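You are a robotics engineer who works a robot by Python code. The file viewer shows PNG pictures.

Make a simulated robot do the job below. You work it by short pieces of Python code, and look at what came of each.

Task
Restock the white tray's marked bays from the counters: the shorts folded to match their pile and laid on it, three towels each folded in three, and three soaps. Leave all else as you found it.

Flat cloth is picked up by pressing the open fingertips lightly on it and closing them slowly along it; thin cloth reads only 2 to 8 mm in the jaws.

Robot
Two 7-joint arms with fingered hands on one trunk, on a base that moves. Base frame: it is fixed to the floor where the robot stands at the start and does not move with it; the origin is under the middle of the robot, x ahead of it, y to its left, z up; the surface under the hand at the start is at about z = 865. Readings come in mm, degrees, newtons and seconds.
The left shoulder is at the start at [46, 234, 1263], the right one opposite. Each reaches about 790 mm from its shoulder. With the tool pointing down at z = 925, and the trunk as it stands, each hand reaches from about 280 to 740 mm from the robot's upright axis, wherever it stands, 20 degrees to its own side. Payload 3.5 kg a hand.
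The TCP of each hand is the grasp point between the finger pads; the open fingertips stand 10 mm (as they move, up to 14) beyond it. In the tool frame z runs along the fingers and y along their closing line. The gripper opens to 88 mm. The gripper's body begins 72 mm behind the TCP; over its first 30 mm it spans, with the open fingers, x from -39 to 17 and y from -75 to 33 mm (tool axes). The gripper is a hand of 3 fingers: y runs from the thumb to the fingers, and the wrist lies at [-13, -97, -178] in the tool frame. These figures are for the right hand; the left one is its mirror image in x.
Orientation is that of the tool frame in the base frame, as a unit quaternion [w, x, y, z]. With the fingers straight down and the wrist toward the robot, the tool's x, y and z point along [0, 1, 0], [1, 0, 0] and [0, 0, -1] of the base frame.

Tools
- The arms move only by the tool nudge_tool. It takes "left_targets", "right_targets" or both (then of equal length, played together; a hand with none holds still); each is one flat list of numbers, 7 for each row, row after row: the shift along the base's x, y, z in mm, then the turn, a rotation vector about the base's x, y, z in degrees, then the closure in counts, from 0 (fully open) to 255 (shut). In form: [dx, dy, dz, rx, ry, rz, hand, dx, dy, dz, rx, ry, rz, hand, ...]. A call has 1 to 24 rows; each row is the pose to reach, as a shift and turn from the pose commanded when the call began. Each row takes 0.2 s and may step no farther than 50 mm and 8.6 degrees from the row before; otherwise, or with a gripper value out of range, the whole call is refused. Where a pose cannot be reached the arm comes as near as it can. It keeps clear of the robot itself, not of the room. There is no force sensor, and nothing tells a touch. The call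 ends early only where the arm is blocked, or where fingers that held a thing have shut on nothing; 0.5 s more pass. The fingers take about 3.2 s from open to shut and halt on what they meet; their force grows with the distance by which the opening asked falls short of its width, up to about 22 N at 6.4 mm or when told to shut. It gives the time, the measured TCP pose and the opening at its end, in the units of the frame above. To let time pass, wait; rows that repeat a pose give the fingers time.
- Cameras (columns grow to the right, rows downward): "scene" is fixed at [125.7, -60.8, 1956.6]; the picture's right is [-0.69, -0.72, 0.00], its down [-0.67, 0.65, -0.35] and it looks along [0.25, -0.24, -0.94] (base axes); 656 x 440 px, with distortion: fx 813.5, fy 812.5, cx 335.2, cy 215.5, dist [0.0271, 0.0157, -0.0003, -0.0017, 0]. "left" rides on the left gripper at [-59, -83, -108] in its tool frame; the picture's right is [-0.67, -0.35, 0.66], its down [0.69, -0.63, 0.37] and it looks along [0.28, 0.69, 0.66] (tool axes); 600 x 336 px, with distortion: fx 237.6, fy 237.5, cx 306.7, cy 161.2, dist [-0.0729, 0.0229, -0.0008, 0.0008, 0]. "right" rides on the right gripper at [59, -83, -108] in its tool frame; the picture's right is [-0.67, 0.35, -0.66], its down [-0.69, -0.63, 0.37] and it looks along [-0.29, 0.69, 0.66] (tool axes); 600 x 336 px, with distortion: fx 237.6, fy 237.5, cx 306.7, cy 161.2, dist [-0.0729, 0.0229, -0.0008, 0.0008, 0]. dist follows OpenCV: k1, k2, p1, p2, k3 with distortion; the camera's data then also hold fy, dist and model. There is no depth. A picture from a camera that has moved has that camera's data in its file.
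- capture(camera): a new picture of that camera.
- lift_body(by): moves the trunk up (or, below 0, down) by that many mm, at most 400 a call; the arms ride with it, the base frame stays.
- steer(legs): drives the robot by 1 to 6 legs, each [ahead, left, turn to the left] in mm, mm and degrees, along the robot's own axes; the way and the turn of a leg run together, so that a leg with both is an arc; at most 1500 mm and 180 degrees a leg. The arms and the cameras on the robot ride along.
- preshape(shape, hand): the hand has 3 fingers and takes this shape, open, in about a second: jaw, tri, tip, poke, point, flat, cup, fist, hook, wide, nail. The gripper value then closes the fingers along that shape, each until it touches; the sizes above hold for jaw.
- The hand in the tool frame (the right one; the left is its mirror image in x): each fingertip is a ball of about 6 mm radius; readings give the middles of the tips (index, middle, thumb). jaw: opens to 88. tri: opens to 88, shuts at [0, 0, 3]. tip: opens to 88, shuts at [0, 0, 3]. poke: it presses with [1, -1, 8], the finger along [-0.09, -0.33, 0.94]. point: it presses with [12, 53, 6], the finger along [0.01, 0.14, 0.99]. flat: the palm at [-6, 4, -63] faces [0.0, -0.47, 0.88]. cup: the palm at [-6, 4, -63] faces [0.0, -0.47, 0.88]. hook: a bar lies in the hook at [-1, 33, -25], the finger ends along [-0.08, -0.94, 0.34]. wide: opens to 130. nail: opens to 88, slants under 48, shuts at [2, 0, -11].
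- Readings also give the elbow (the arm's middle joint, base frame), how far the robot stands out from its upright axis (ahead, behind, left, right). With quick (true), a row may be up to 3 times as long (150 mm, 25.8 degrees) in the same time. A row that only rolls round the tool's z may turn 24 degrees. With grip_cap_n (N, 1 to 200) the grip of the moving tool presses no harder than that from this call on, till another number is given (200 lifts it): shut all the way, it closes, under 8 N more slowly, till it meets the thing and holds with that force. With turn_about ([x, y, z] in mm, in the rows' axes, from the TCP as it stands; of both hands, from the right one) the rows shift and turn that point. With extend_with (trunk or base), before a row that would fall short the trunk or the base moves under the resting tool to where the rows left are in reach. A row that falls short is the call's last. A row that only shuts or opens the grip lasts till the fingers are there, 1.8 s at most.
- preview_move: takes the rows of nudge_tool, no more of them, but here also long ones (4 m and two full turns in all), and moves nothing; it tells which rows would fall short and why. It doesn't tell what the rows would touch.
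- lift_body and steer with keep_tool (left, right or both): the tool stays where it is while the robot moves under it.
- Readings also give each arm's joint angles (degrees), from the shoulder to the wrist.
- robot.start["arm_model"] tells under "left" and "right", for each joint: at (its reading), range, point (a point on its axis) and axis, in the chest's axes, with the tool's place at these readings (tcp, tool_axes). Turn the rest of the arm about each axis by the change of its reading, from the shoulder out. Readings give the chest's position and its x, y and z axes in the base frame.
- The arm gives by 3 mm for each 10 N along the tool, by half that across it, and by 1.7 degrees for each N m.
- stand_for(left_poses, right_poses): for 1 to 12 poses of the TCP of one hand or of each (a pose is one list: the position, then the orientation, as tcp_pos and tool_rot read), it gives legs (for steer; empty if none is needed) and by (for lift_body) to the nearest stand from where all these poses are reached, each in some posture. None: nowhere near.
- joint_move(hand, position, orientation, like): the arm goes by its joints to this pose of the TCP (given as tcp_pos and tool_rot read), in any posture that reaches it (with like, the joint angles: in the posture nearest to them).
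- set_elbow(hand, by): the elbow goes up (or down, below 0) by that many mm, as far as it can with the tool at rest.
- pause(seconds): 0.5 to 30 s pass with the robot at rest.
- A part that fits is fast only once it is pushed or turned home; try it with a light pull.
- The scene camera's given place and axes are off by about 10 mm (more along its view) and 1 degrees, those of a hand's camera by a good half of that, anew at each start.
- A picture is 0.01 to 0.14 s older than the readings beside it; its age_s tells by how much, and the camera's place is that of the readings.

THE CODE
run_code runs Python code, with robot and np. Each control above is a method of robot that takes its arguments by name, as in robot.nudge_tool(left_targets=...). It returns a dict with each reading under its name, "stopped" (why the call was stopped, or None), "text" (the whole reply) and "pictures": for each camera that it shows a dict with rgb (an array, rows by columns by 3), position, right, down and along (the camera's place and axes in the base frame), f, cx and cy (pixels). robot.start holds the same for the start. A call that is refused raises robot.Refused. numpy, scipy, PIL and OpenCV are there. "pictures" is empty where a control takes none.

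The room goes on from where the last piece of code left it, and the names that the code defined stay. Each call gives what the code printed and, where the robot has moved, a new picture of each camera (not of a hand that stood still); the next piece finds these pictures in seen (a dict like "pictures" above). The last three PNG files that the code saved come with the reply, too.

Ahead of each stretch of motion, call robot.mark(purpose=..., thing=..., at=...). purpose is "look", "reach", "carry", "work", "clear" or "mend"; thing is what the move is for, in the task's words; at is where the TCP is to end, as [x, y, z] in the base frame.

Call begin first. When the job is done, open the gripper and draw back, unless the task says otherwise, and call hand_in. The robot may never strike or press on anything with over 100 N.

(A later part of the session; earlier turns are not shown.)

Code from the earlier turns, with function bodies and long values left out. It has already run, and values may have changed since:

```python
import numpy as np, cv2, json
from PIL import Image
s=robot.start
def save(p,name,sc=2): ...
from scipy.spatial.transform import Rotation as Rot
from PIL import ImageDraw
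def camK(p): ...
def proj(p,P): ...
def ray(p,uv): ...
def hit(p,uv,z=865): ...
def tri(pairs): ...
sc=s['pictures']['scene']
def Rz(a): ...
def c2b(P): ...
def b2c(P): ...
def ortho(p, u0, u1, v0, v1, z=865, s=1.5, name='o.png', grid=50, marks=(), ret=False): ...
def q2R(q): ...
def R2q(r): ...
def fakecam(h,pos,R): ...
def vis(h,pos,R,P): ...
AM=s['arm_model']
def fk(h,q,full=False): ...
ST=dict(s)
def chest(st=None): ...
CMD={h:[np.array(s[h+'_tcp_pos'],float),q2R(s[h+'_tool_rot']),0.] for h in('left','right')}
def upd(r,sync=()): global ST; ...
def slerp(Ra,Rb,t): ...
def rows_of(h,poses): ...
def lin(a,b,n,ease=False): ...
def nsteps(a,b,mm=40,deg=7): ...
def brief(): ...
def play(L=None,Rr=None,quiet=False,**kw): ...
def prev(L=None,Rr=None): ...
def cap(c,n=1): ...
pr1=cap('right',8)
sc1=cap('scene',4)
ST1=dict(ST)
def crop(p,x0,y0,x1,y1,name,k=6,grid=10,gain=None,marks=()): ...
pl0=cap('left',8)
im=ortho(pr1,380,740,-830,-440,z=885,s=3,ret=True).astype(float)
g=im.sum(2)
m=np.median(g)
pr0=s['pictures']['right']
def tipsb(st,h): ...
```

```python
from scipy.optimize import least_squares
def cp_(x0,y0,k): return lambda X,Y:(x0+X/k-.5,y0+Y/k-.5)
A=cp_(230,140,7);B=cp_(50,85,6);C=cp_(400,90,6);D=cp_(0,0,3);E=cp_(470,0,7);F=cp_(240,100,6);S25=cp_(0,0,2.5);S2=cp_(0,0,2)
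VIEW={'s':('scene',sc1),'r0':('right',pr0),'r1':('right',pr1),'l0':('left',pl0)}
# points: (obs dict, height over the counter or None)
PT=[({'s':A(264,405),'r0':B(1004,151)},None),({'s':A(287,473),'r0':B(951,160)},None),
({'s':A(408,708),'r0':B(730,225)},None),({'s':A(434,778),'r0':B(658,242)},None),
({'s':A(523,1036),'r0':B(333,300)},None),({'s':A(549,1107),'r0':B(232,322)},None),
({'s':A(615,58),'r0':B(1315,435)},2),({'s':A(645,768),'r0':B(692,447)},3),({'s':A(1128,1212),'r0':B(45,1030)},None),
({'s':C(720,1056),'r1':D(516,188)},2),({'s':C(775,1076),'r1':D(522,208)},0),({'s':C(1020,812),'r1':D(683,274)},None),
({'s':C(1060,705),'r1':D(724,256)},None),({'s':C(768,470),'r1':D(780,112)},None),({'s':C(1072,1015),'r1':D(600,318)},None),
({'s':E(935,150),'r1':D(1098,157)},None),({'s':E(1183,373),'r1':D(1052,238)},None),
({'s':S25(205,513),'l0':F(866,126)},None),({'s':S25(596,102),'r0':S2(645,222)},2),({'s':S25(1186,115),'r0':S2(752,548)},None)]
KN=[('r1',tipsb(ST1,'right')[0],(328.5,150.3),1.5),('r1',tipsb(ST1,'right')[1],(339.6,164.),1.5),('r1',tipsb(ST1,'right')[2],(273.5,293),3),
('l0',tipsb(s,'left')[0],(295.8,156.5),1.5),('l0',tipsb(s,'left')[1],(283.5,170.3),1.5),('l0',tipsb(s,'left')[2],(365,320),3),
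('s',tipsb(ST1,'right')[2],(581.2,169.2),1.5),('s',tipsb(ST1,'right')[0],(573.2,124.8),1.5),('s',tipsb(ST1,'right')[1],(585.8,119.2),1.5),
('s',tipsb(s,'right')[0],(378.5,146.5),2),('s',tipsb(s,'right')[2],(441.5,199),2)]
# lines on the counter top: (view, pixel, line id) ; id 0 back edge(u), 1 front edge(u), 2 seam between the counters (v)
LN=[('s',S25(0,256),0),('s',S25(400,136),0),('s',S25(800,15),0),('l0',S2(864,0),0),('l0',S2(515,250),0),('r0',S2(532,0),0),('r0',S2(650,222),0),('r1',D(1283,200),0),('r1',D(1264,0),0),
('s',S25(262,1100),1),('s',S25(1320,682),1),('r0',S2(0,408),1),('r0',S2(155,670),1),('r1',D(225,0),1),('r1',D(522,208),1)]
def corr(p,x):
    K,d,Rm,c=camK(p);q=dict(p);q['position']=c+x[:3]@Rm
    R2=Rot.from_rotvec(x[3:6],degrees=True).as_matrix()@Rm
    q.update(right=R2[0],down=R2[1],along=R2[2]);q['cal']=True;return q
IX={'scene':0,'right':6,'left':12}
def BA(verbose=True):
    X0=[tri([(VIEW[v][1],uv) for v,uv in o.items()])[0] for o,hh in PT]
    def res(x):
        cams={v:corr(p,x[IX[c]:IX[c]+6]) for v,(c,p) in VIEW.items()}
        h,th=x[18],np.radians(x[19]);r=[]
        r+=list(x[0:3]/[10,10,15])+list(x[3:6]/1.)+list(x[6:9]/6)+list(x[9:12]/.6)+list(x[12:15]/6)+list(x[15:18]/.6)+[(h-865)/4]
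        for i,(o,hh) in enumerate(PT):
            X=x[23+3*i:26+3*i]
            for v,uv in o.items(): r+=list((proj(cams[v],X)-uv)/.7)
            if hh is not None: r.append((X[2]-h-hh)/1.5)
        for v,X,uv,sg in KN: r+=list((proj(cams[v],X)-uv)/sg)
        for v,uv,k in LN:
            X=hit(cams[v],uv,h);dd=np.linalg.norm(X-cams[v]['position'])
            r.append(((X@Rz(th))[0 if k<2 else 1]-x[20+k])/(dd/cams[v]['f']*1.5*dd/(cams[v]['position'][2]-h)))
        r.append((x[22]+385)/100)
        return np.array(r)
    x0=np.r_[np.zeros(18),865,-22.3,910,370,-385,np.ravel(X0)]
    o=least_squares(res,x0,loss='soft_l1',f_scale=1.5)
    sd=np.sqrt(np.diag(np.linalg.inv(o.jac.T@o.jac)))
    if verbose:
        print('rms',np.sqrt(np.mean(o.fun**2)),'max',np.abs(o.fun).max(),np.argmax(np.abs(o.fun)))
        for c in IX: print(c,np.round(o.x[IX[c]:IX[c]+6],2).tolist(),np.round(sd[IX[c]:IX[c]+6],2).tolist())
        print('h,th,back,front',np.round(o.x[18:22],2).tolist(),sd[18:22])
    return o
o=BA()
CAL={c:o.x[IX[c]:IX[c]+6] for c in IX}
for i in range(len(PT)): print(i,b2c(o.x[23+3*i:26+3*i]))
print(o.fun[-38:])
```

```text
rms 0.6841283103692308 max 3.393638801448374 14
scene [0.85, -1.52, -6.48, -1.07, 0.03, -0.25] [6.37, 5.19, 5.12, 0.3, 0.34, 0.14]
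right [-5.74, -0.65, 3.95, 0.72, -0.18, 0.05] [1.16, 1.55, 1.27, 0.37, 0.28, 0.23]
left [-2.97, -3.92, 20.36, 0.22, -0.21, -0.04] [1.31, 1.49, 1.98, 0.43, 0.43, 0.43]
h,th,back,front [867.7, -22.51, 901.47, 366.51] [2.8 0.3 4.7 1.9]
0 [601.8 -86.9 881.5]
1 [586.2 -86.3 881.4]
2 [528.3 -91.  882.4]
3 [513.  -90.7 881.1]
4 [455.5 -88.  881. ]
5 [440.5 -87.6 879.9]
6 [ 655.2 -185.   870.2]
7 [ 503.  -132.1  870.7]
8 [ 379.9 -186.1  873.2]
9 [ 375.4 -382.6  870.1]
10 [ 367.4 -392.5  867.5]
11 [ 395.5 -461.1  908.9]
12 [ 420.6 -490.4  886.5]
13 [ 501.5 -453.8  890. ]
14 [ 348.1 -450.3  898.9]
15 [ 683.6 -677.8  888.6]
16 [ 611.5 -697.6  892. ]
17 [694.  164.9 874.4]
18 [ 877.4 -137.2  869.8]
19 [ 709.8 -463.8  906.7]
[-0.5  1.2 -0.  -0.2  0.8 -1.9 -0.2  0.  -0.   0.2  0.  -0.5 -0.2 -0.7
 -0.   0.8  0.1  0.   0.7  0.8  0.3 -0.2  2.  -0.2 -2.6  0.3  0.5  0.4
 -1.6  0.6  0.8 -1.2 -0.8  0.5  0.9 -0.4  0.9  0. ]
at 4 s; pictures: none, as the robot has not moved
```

```python
TH=np.radians(-22.5); HZ=867.
def cap(c,n=1):
    ps=[robot.capture(camera=c)['pictures'][c] for i in range(n)]
    p=dict(ps[0])
    if n>1: p['rgb']=np.mean([q['rgb'].astype(float) for q in ps],0).round().astype(np.uint8)
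    q=corr(p,CAL[c]);q['raw']=p;q['name']=c;q['st']=dict(ST);return q
csc=corr(sc1,CAL['scene']);cl0=corr(pl0,CAL['left']);cr1=corr(pr1,CAL['right']);cr0=corr(pr0,CAL['right'])
crop(pl0,0,0,200,200,'a.png',k=5);crop(sc1,0,0,260,120,'b.png',k=5)
def uz(p,uv):
    c,v=ray(p,uv);c=b2c(c);v=b2c(v);return c,v
for nm,p,uv in [('scene shelf low edge',csc,S25(0,175)),('scene shelf 2',csc,S25(0,148)),('scene shelf 3',csc,S25(0,120)),('left a',cl0,S2(75,55)),('left b',cl0,S2(0,125)),('left c',cl0,S2(62,92)),('left d',cl0,S2(0,158)),('left e',cl0,S2(72,0))]:
    c,v=uz(p,uv);v=v[0]
    print(nm,[ (u,(c+v*(u-c[0])/v[0])[1:].round().tolist()) for u in(600,700,800,900)])
for nm,uv in [('a',D(1425,815)),('b',D(1245,1005)),('c',D(1535,895)),('d',D(1420,1005)),('e',D(1795,425)),('f',D(1740,495))]:
    c,v=uz(cr1,uv);v=v[0]
    print(nm,[ (u,(c+v*(u-c[1])/v[1])[[0,2]].round().tolist()) for u in(-700,-800,-900,-970)])
ortho(cr1,-250,950,-1100,-250,z=HZ,s=1,name='o.png')
```

```text
scene shelf low edge [(600, [122.0, 1351.0]), (700, [151.0, 1218.0]), (800, [179.0, 1085.0]), (900, [207.0, 953.0])]
scene shelf 2 [(600, [117.0, 1365.0]), (700, [144.0, 1235.0]), (800, [171.0, 1105.0]), (900, [198.0, 976.0])]
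scene shelf 3 [(600, [111.0, 1378.0]), (700, [137.0, 1252.0]), (800, [163.0, 1125.0]), (900, [189.0, 998.0])]
left a [(600, [258.0, 1244.0]), (700, [366.0, 1275.0]), (800, [473.0, 1305.0]), (900, [581.0, 1336.0])]
left b [(600, [310.0, 1258.0]), (700, [449.0, 1298.0]), (800, [588.0, 1337.0]), (900, [728.0, 1376.0])]
left c [(600, [278.0, 1246.0]), (700, [398.0, 1277.0]), (800, [517.0, 1309.0]), (900, [637.0, 1340.0])]
left d [(600, [330.0, 1258.0]), (700, [482.0, 1297.0]), (800, [633.0, 1336.0]), (900, [785.0, 1376.0])]
left e [(600, [238.0, 1246.0]), (700, [332.0, 1278.0]), (800, [427.0, 1310.0]), (900, [522.0, 1341.0])]
a [(-700, [448.0, 1327.0]), (-800, [454.0, 1335.0]), (-900, [460.0, 1344.0]), (-970, [464.0, 1349.0])]
b [(-700, [315.0, 1329.0]), (-800, [292.0, 1338.0]), (-900, [269.0, 1347.0]), (-970, [252.0, 1353.0])]
c [(-700, [452.0, 1377.0]), (-800, [459.0, 1396.0]), (-900, [466.0, 1415.0]), (-970, [471.0, 1429.0])]
d [(-700, [378.0, 1375.0]), (-800, [369.0, 1394.0]), (-900, [360.0, 1413.0]), (-970, [353.0, 1427.0])]
e [(-700, [708.0, 1327.0]), (-800, [772.0, 1335.0]), (-900, [835.0, 1343.0]), (-970, [880.0, 1349.0])]
f [(-700, [665.0, 1330.0]), (-800, [719.0, 1339.0]), (-900, [773.0, 1348.0]), (-970, [811.0, 1355.0])]
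at 4 s; pictures: a.png, b.png, o.png
```

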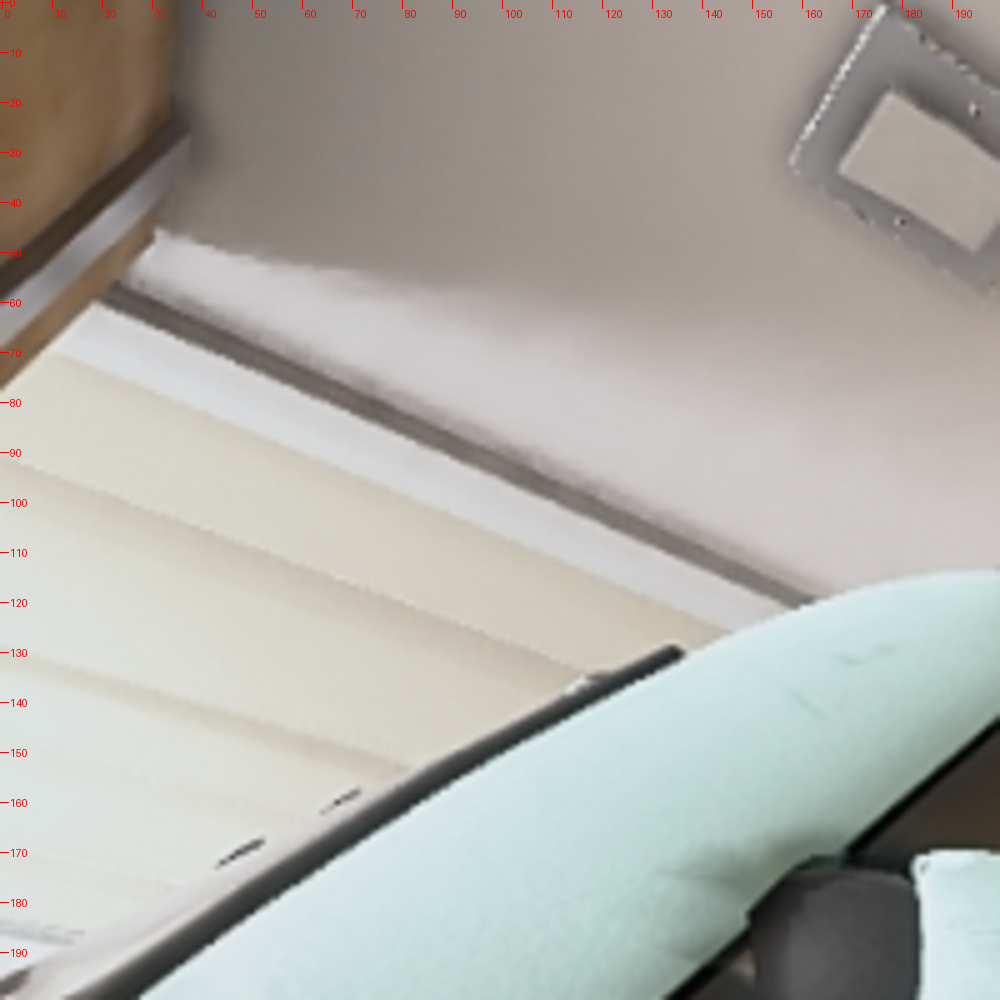

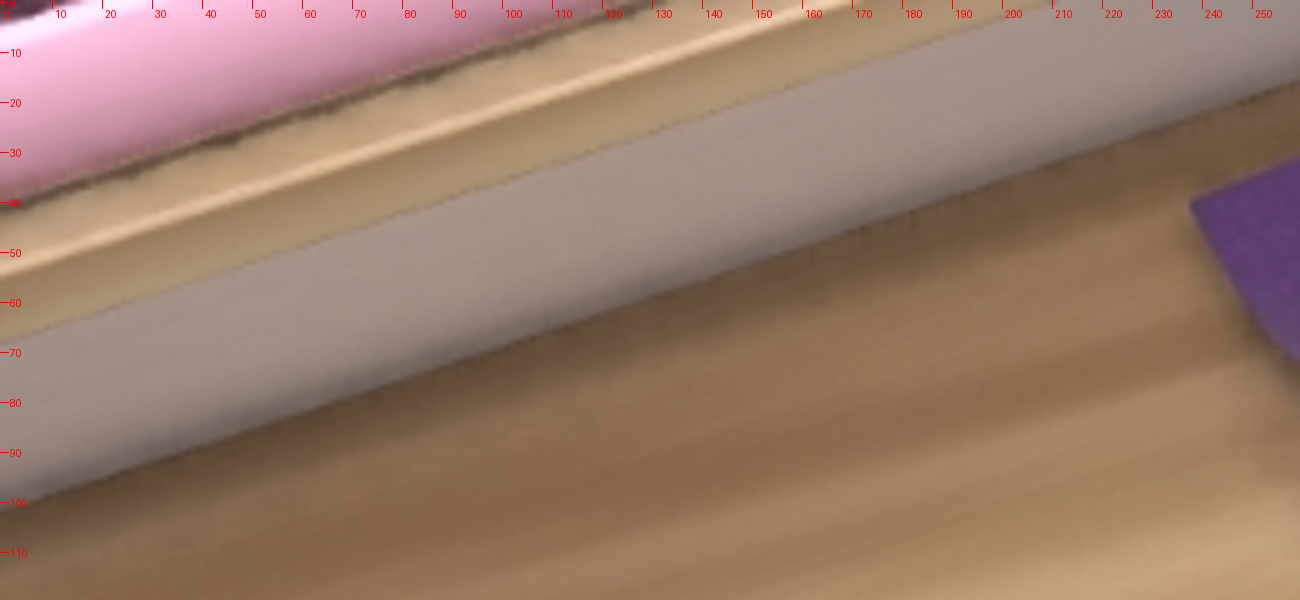

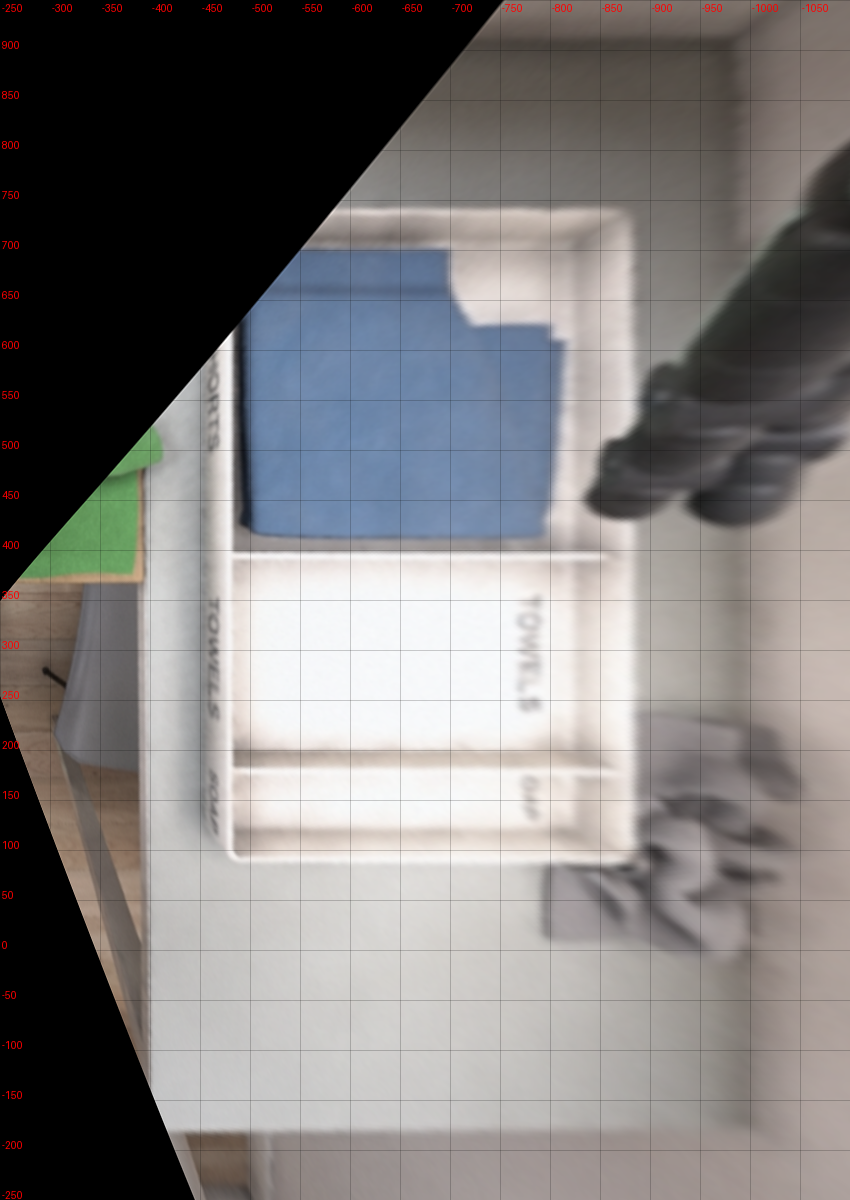

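```python
D0=Rot.from_matrix(np.array([[0,1,0],[1,0,0],[0,0,-1.]]).T)
def ori_r(yaw=0,pitch=0,roll=0):
    # in robot axes: pitch>0 tips the fingers forward, roll>0 tips them to the left, then yaw about z
    return Rot.from_euler('z',yaw,degrees=True)*Rot.from_euler('x',roll,degrees=True)*Rot.from_euler('y',-pitch,degrees=True)*D0
def ori(yaw=0,pitch=0,roll=0): return Rot.from_matrix(Rz(TH))*ori_r(yaw,pitch,roll)
def ik(h,P,R,q0,it=60):
    lo,hi=np.array(AM[h]['range']).T;q=np.array(q0,float)
    for i in range(it):
        p,Rm,pts,ax=fk(h,q,True)
        e=np.r_[P-p,Rot.from_matrix(R@Rm.T).as_rotvec()*200]
        if np.linalg.norm(e)<.5:break
        J=np.r_[np.cross(ax,p-pts).T,ax.T*200]
        w=np.ones(7)
        for k in range(2):
            Jw=J*w;dq=w*(Jw.T@np.linalg.solve(Jw@Jw.T+100*np.eye(6),e*min(1,60/np.linalg.norm(e))))
            w=np.where(((q<=lo+1)&(dq<0))|((q>=hi-1)&(dq>0)),0.,w)
        q=np.clip(q+np.degrees(dq),lo+1,hi-1)
    return q,np.linalg.norm(e)
cp0,cR0=chest(s)
for pitch in(0,25,60):
  for yaw in (0,-35,-70):
    print('left pitch',pitch,'yaw',yaw)
    for z in (875,1150,1400):
        row=[]
        for x in(300,400,500,600,700):
            t=''
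            for y in(0,200,400):
                q,e=ik('left',cR0.T@(np.array([x,y,z])-cp0),cR0.T@ori_r(yaw,pitch).as_matrix(),s['left_joint angles'])
                t+='o' if e<2 else '.'
            row.append('%d:%s'%(x,t))
        print('   z',z,*row)
```

```text
left pitch 0 yaw 0
   z 875 300:ooo 400:ooo 500:ooo 600:ooo 700:...
   z 1150 300:o.o 400:ooo 500:ooo 600:ooo 700:.oo
   z 1400 300:ooo 400:ooo 500:ooo 600:.oo 700:...
left pitch 0 yaw -35
   z 875 300:ooo 400:ooo 500:ooo 600:ooo 700:...
   z 1150 300:o.o 400:ooo 500:ooo 600:ooo 700:.o.
   z 1400 300:oo. 400:ooo 500:ooo 600:.o. 700:...
left pitch 0 yaw -70
   z 875 300:ooo 400:ooo 500:ooo 600:oo. 700:...
   z 1150 300:ooo 400:ooo 500:ooo 600:oo. 700:...
   z 1400 300:o.. 400:oo. 500:oo. 600:... 700:...
left pitch 25 yaw 0
   z 875 300:ooo 400:ooo 500:ooo 600:ooo 700:.oo
   z 1150 300:... 400:o.o 500:ooo 600:ooo 700:ooo
   z 1400 300:ooo 400:ooo 500:ooo 600:ooo 700:.oo
left pitch 25 yaw -35
   z 875 300:oo. 400:ooo 500:ooo 600:ooo 700:...
   z 1150 300:..o 400:ooo 500:ooo 600:ooo 700:ooo
   z 1400 300:ooo 400:ooo 500:ooo 600:ooo 700:.o.
left pitch 25 yaw -70
   z 875 300:ooo 400:ooo 500:ooo 600:oo. 700:...
   z 1150 300:.o. 400:oo. 500:ooo 600:oo. 700:...
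   z 1400 300:oo. 400:oo. 500:oo. 600:oo. 700:...
left pitch 60 yaw 0
   z 875 300:oo. 400:ooo 500:ooo 600:oo. 700:.o.
   z 1150 300:o.. 400:o.o 500:ooo 600:ooo 700:ooo
   z 1400 300:o.o 400:o.o 500:ooo 600:ooo 700:ooo
left pitch 60 yaw -35
   z 875 300:oo. 400:o.. 500:o.. 600:... 700:...
   z 1150 300:..o 400:oo. 500:ooo 600:ooo 700:ooo
   z 1400 300:..o 400:ooo 500:ooo 600:ooo 700:oo.
left pitch 60 yaw -70
   z 875 300:... 400:oo. 500:oo. 600:... 700:...
   z 1150 300:.oo 400:ooo 500:ooo 600:oo. 700:...
   z 1400 300:ooo 400:oo. 500:ooo 600:oo. 700:...
at 4 s; pictures: none, as the robot has not moved
```

```python
def both(tl,tr,mm=40,deg=7,ease=True):
    n=max(nsteps(CMD['left'],tl,mm,deg),nsteps(CMD['right'],tr,mm,deg))
    return lin(CMD['left'],tl,n,ease),lin(CMD['right'],tr,n,ease)
def mark(purpose,thing,at): robot.mark(purpose=purpose,thing=thing,at=[float(x) for x in at])
def base_c():
    x,y,hd=ST['robot x, y, heading'];c=b2c([x,y,0]);return c[0],c[1],hd-np.degrees(TH)
def leg_to(u,v,hd,frm=None):
    u0,v0,h0=frm or base_c()
    d=np.array([u-u0,v-v0,0])@Rz(np.radians(h0)); a=np.radians(hd-h0)
    if abs(a)>1e-4:
        M=np.array([[np.sin(a),-(1-np.cos(a))],[1-np.cos(a),np.sin(a)]])/a; d[:2]=np.linalg.solve(M,d[:2])
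    return [float(d[0]),float(d[1]),float(hd-h0)]
def drive(*goals,**kw):
    legs=[];f=base_c()
    for g in goals: legs.append(leg_to(*g,frm=f));f=g
    r=robot.steer(legs=legs,**kw);upd(r,('left','right'))
    print('drive',np.round(legs).tolist(),'->',np.round(base_c(),1),r['stopped']);print(brief());return r
L,Rr=both((np.array([390,250,1130.]),ori_r(-20,0),0),(np.array([390,-250,1130.]),ori_r(20,0),0),mm=36,deg=6.2)
print(len(L),prev(L,Rr))
mark('reach','shorts',c2b([460,520,1130]))
r=play(L,Rr)
if not r['stopped']:
    r=drive((70,270,0))
    print(r['text'])
```

```text
14 every row is in reach
t=7.3 left c=[ 263.   381.4 1131.3] err=[-1.7  1.1  1.3] 0.5deg w=87.5 q=[76, 99, -65, 137, 96, -64, 64]
   right c=[ 453.8  -81.5 1131.2] err=[-2.1  0.2  1.2] 0.4deg w=87.8 q=[-25, 129, 30, 131, 97, -40, 58]
drive [[123.0, 249.0, -22.0]] -> [ 72.3 272.1   0. ] None
t=9.4 left c=[ 456.2  520.2 1133.4] err=[0. 0. 0.] 0.0deg w=87.5 q=[76, 99, -65, 138, 96, -64, 64]
   right c=[ 457.1   20.2 1131.7] err=[0. 0. 0.] 0.0deg w=87.8 q=[-25, 129, 30, 131, 97, -40, 58]
clock: 9.4
left_tcp_pos: [620.5, 306.0, 1133.4]
left_tool_rot: [0.002, 0.914, 0.406, 0.0]
left_grip_width: 87.5
left_shape: jaw
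left_fingertips: [[-4.9, 49.3, 1.6], [9.0, 50.0, 3.1], [0.3, -50.2, 0.5]]
left_joint angles: [76.4, 99.2, -64.6, 137.5, 96.3, -64.4, 63.8]
left_elbow: [476.0, 658.0, 1336.0]
right_tcp_pos: [430.0, -156.3, 1131.7]
right_tool_rot: [0.002, 0.722, 0.692, 0.0]
right_grip_width: 87.8
right_shape: jaw
right_fingertips: [[5.1, 48.2, 1.9], [-9.3, 50.6, 3.0], [0.2, -50.3, 0.9]]
right_joint angles: [-24.8, 129.2, 30.2, 131.4, 97.4, -40.4, 58.4]
right_elbow: [84.0, -250.0, 1421.0]
trunk travel left (down, up): [-319.0, 136.0]
robot x, y, heading: [170.9, 223.7, -22.5]
stands out: [450.0, 230.0, 590.0, 550.0]
chest position: [153.5, 226.3, 1243.3]
chest axes: [[0.9237, -0.3797, -0.0501], [0.3803, 0.9248, 0.0029], [0.0452, -0.0217, 0.9987]]
at 9 s; pictures: scene, right, left
```

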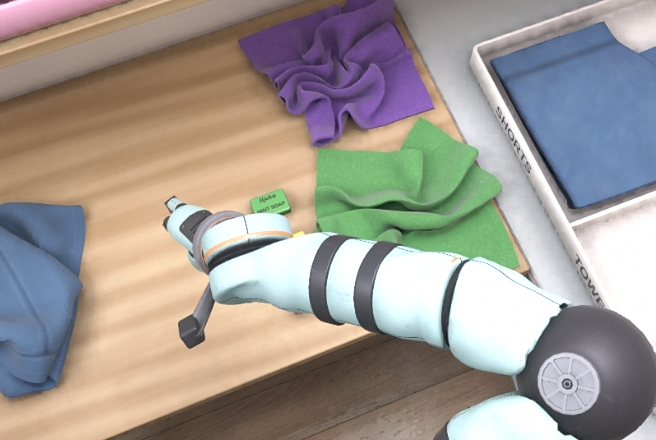

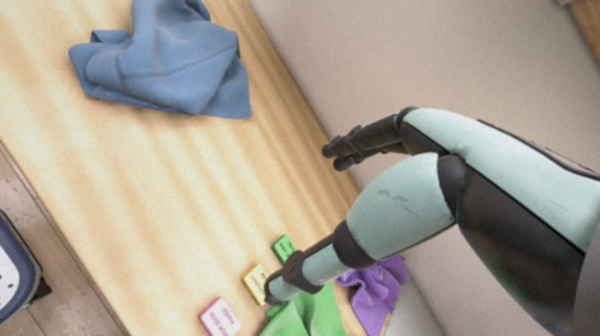

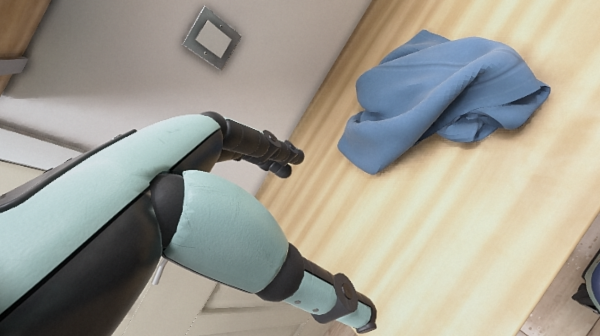

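```python
pl2=cap('left',6);pr2=cap('right',8);ps2=cap('scene',4)
crop(pl2,325,15,565,185,'a.png',k=7)
crop(pr2,55,0,265,130,'b.png',k=7)
crop(ps2,0,190,110,410,'c.png',k=6)
```

```text
at 9 s; pictures: a.png, b.png, c.png
```

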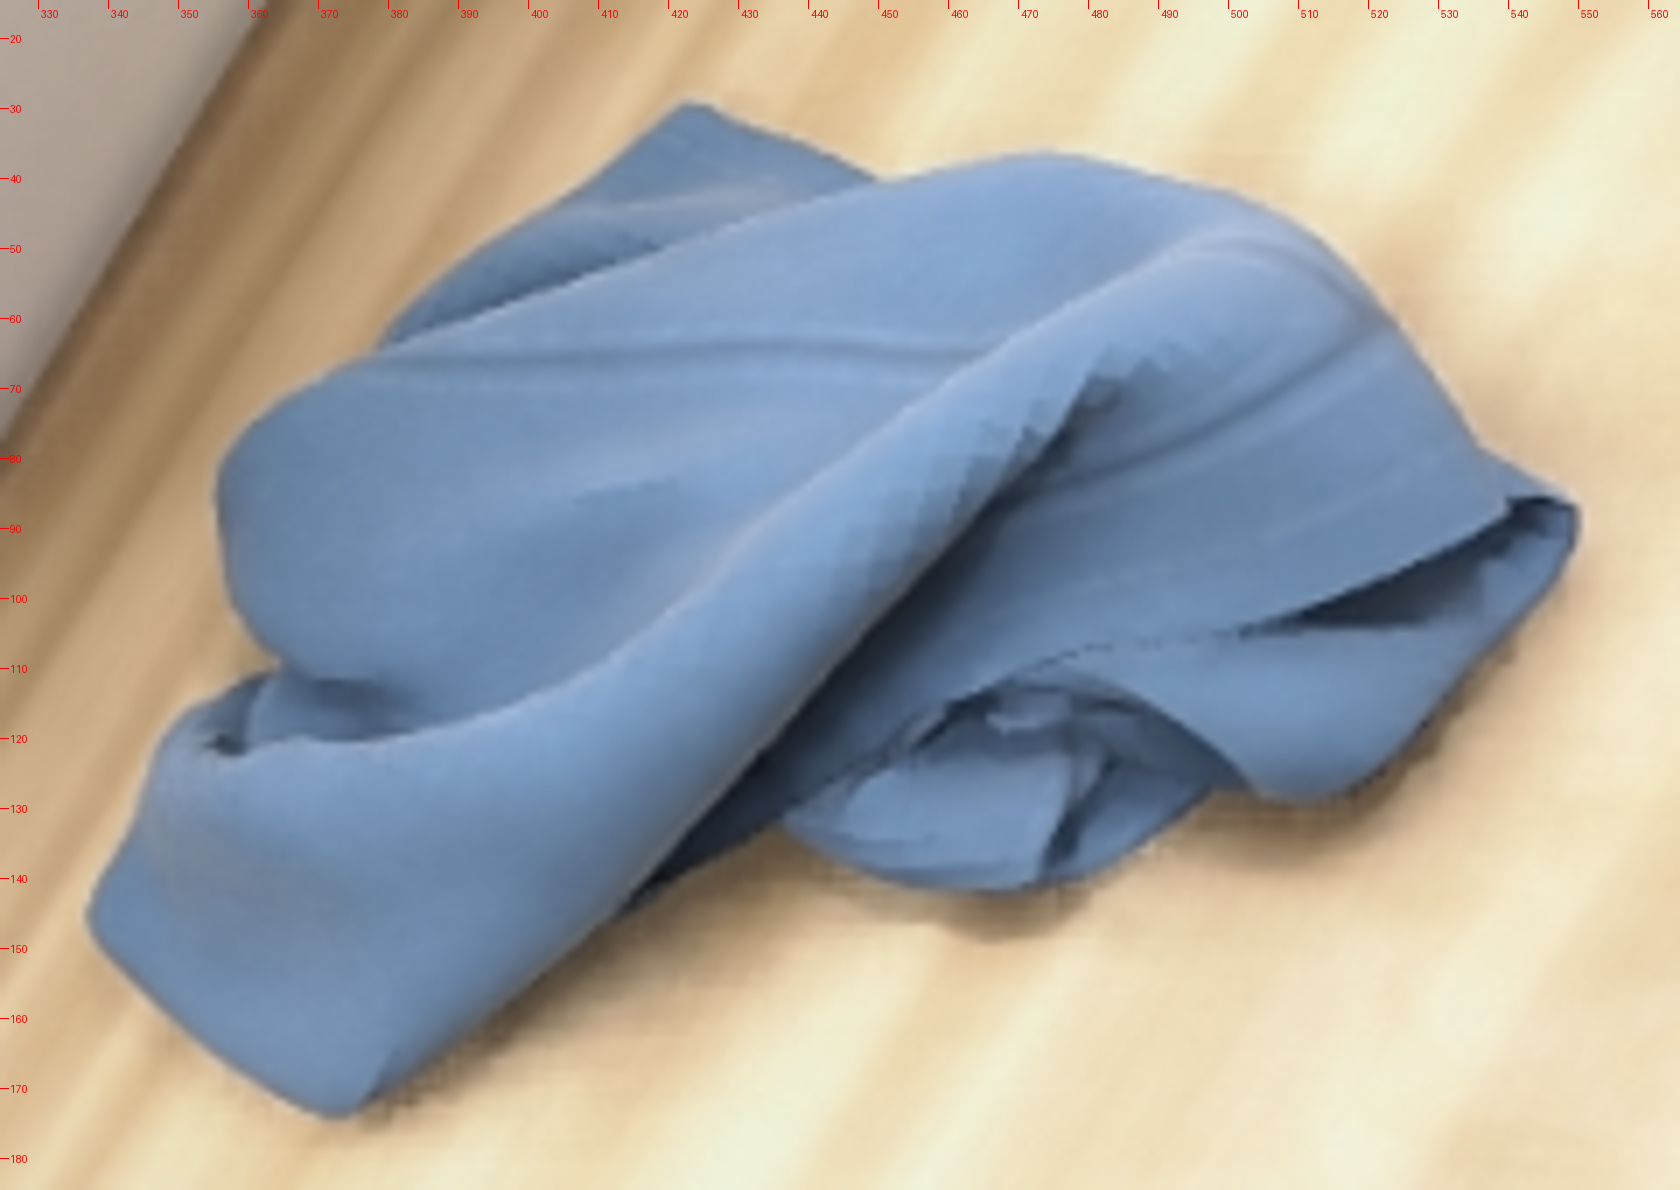

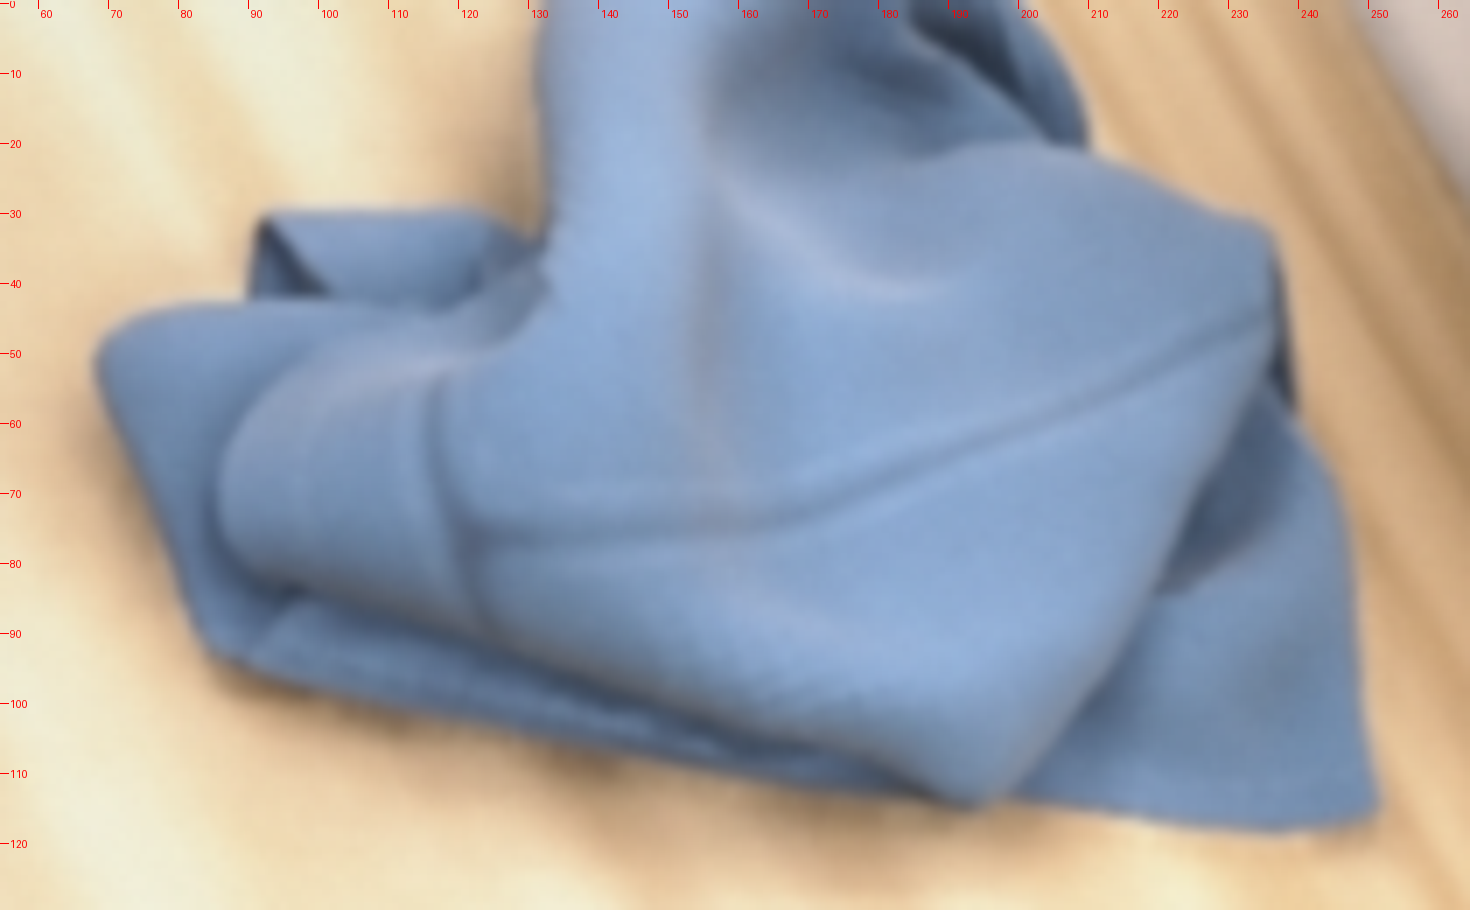

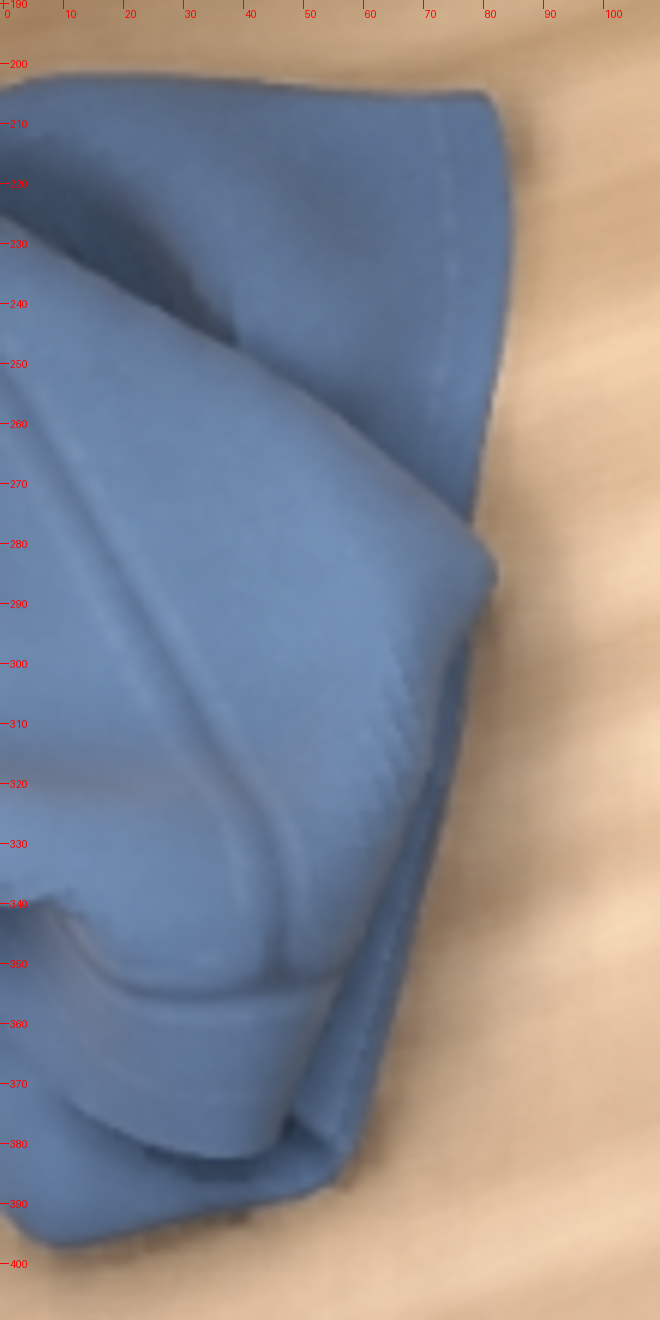

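```python
VIEW['l2']=('left',pl2['raw']);VIEW['r2']=('right',pr2['raw'])
PT[17]=({'s':(80.8,205.2),'l0':(384,120.7),'l2':(422.8,29.2),'r2':(251.3,115.5)},None)
PT.append(({'s':(46,354),'l0':(342.7,258),'l2':(520,60.5),'r2':(121.5,77)},None))
PT.append(({'s':(82,284.5),'l0':(383.3,190),'r2':(194,114.5)},None))
def edge_pts(p,u,vs,half=18,sign=None):
    # find the strongest edge across u near a line on the counter top, give pixels
    out=[]
    for v in vs:
        us=np.arange(u-half,u+half,.5);g=[]
        for dv in(-8,-4,0,4,8):
            uv=proj(p,c2b(np.c_[us,np.full_like(us,v+dv),np.full_like(us,HZ)])).astype(np.float32)
            g.append(cv2.remap(p['rgb'].astype(np.float32),uv[:,0][None],uv[:,1][None],cv2.INTER_LINEAR)[0])
        if uv.min()<2 or uv[:,0].max()>p['rgb'].shape[1]-3 or uv[:,1].max()>p['rgb'].shape[0]-3: continue
        g=np.mean(g,0);f=g[:,0]-g[:,2];d=np.abs(np.convolve(f,np.r_[np.ones(5),0,-np.ones(5)],'valid'));k=np.argmax(d)+5
        out.append((v,us[k],proj(p,c2b([us[k],v,HZ]))))
    return out
for nm,p,u,vs,k in[('l2',pl2,902,[150,250,350,450,550],0),('l2',pl2,367,[300,350,400,450,500],1),('r2',pr2,902,[-50,50,150,250,350],0),('r2',pr2,367,[-50,0,50,100,150],1)]:
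    e=edge_pts(p,u,vs,half=30);print(nm,[(a,b) for a,b,c in e])
    LN+=[(nm,c,k) for a,b,c in e[::2]]
o=BA()
CAL={c:o.x[IX[c]:IX[c]+6] for c in IX}
for i in (17,20,21): print(i,b2c(o.x[23+3*i:26+3*i]))
def recal(p): 
    q=corr(p['raw'],CAL[p['name']]);q.update(raw=p['raw'],name=p['name'],st=p['st']);return q
pl2,pr2,ps2=recal(pl2),recal(pr2),recal(ps2)
def T3(*a):
    X,e=tri(a);return b2c(X),np.round(e,1)
print('band edge at seam',T3((ps2,(39,382)),(pr2,(86,75)),(pl2,(539,86))))
print('far seam end',T3((pr2,(236,44)),(pl2,(374,66)),(corr(pl0,CAL['left']),(307,136))))
print('hem seam',T3((ps2,(55,383)),(pr2,(88,93)),(pl2,(549,87))))
```

```text
l2 [(150, np.float64(900.5)), (250, np.float64(900.5)), (350, np.float64(899.5)), (450, np.float64(899.5)), (550, np.float64(927.0))]
l2 [(500, np.float64(363.5))]
r2 [(-50, np.float64(879.0)), (50, np.float64(909.5)), (150, np.float64(906.0)), (250, np.float64(904.0)), (350, np.float64(902.5))]
r2 [(50, np.float64(366.0)), (100, np.float64(341.5))]
rms 0.7705150725607758 max 3.4381976251177107 14
scene [1.9, -3.63, -3.53, -0.96, 0.05, -0.26] [4.88, 4.49, 2.37, 0.27, 0.27, 0.09]
right [-5.73, -0.93, 3.44, 0.75, -0.17, 0.12] [1.1, 1.4, 1.17, 0.29, 0.25, 0.2]
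left [-3.25, -5.02, 20.63, 0.69, -0.3, 0.58] [1.15, 1.27, 1.65, 0.3, 0.3, 0.28]
h,th,back,front [869.02, -22.35, 898.9, 365.48] [2.2 0.2 3.7 1.5]
17 [690.  166.9 876.6]
20 [487.1 255.8 916.6]
21 [572.6 194.9 883.6]
band edge at seam (array([459. , 276.4, 898. ]), array([1.3, 1.5, 1. ]))
far seam end (array([699.1, 292.8, 927.5]), array([2.5, 1.4, 1.6]))
hem seam (array([455.4, 262.9, 878. ]), array([1.3, 1. , 0.4]))
at 9 s; pictures: none, as the robot has not moved
```

```python
LN=[l for i,l in enumerate(LN) if not(l[0] in('l2','r2') and min(abs(b2c(hit(corr(VIEW[l[0]][1],CAL[VIEW[l[0]][0]]),l[1],869))[0]-np.array([899,365])))>18)]
o=BA();CAL={c:o.x[IX[c]:IX[c]+6] for c in IX}
pl2,pr2,ps2=recal(pl2),recal(pr2),recal(ps2)
def multi(ps,u0,u1,v0,v1,z,s=3,name='m.png',grid=20,marks=()):
    ims=[]
    for p in ps:
        ortho(p,u0,u1,v0,v1,z=z,s=s,name='/tmp/_t.png',grid=grid,marks=marks);ims.append(Image.open('/tmp/_t.png').copy())
    W=sum(i.width for i in ims);im=Image.new('RGB',(W,ims[0].height));x=0
    for i in ims: im.paste(i,(x,0));x+=i.width
    im.save(name)
multi([pl2,ps2,pr2],410,620,180,380,908,s=3,marks=[(487,256),(459,276)])
ortho(pl2,380,850,100,620,z=890,s=2,name='o.png')
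```

```text
rms 0.7002354855007109 max 3.3845399380527117 14
scene [2.58, -4.3, -4.03, -0.91, 0.1, -0.28] [4.88, 4.47, 2.37, 0.27, 0.27, 0.09]
right [-5.38, -0.75, 3.74, 0.7, -0.06, 0.02] [1.09, 1.38, 1.17, 0.28, 0.25, 0.2]
left [-2.72, -5.0, 20.31, 0.66, -0.12, 0.45] [1.15, 1.26, 1.67, 0.29, 0.3, 0.28]
h,th,back,front [868.51, -22.33, 899.66, 365.54] [2.2 0.2 3.7 1.5]
at 9 s; pictures: _t.png, m.png, o.png
```

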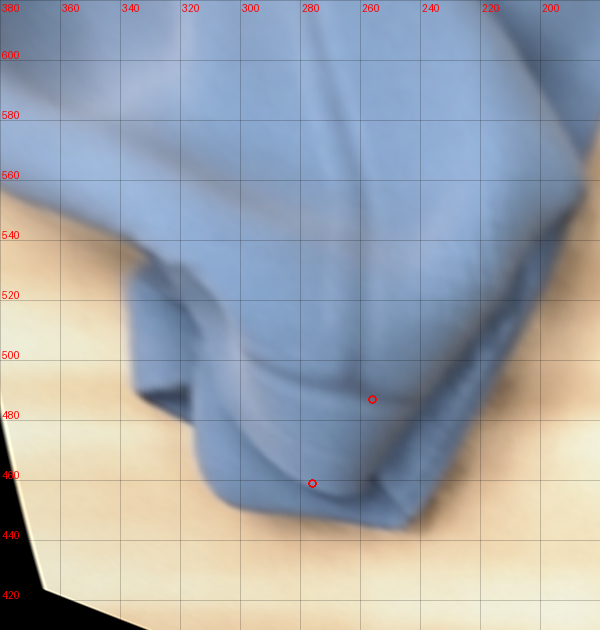

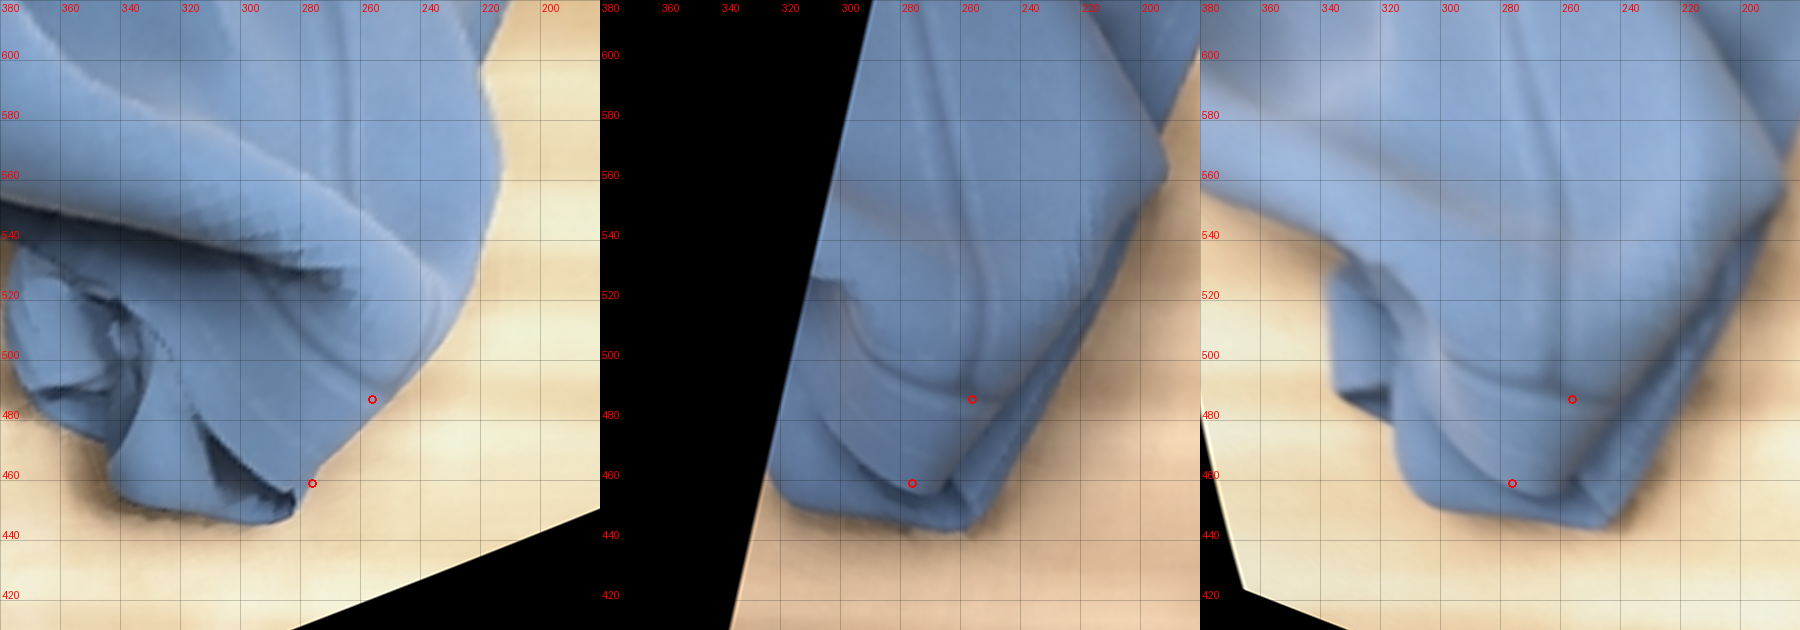

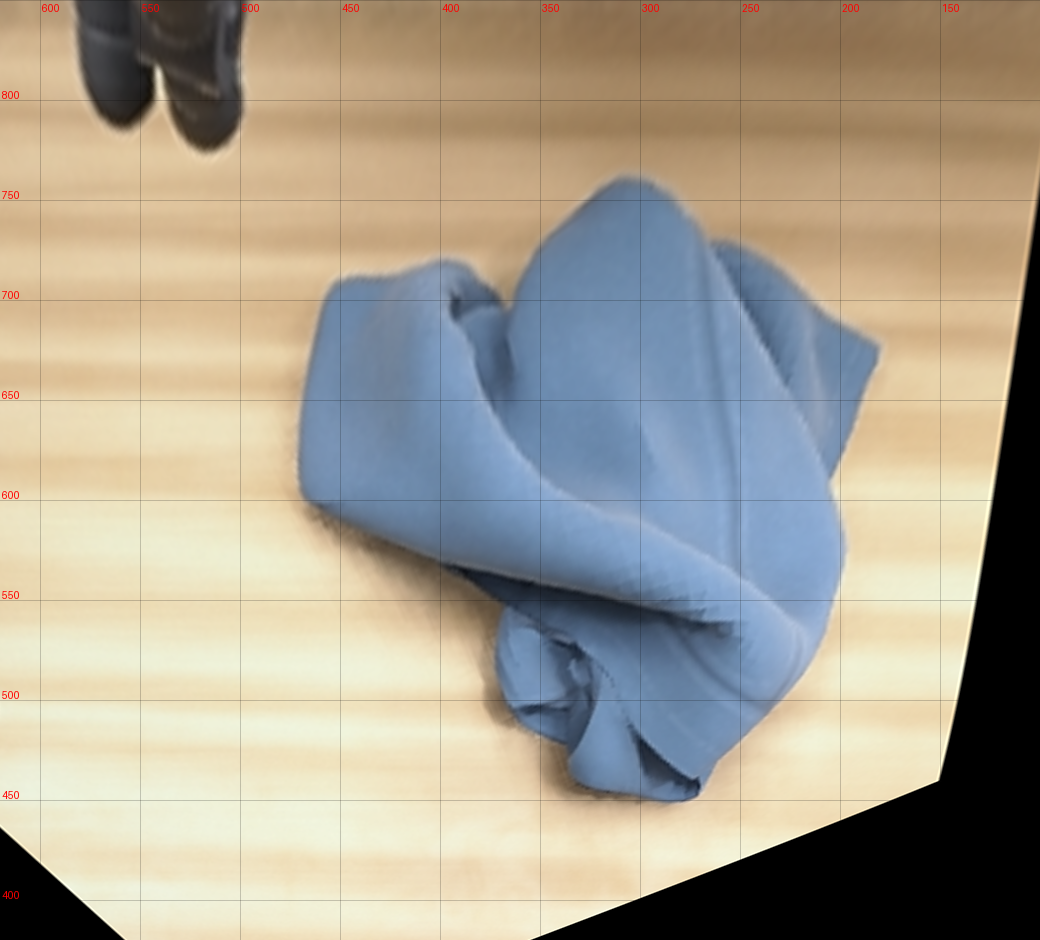

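```python
HZ=868.
def G(w): return float(np.clip((88-w)/88*255,0,255))
def pose(P,R,g): return (c2b(P),R,g)
def back(p,d): return (p[0]-p[1].as_matrix()[:,2]*d,p[1],p[2])
gA=pose([480,260,899],ori(62,0,-38),G(52))
pre=back(gA,70)
path=lin(CMD['right'],pre,12,True)
print(prev(Rr=path+[gA]))
mark('reach','shorts',gA[0])
r=play(Rr=path)
pr3=cap('right',6);ps3=cap('scene',2);pl3=cap('left',3)
def tipsat(p,h='right',w=None):
    t=np.array(ST[h+'_fingertips']);return t@p[1].as_matrix().T+p[0]
crop(pr3,180,100,420,330,'a.png',k=5,marks=proj(pr3,np.r_[tipsat(gA),c2b([[487,256,916],[459,276,898]])]))
crop(pl3,400,0,600,200,'b.png',k=5,marks=proj(pl3,np.r_[tipsat(gA),tipsb(ST,'right')]))
print(ST['right_fingertips'])
```

```text
right hand would fall short: row 6, 7, 8, 9, 10, 11, 12, 13 (row 6: joint 1, 2 at its end (1 is at the shoulder); short by 33.0 mm and 6.0 degrees; another posture of the arm reaches the last pose; with extend_with the robot looks for a place from which the rows are in reach)
t=11.1 left c=[ 458.1  523.5 1131.8] err=[ 2.   3.3 -1.6] 0.3deg w=87.5 q=[76, 99, -65, 138, 96, -64, 64]
   right c=[ 452.8  126.8 1061.8] err=[  10.9 -153.4  107.6] 33.6deg w=69.0 q=[-66, 147, 66, 136, 59, -59, 90]
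[[4.9, 38.5, 4.3], [-9.3, 40.4, 3.4], [0.3, -36.8, 3.3]]
at 11 s; pictures: scene, right, left, a.png, b.png
```

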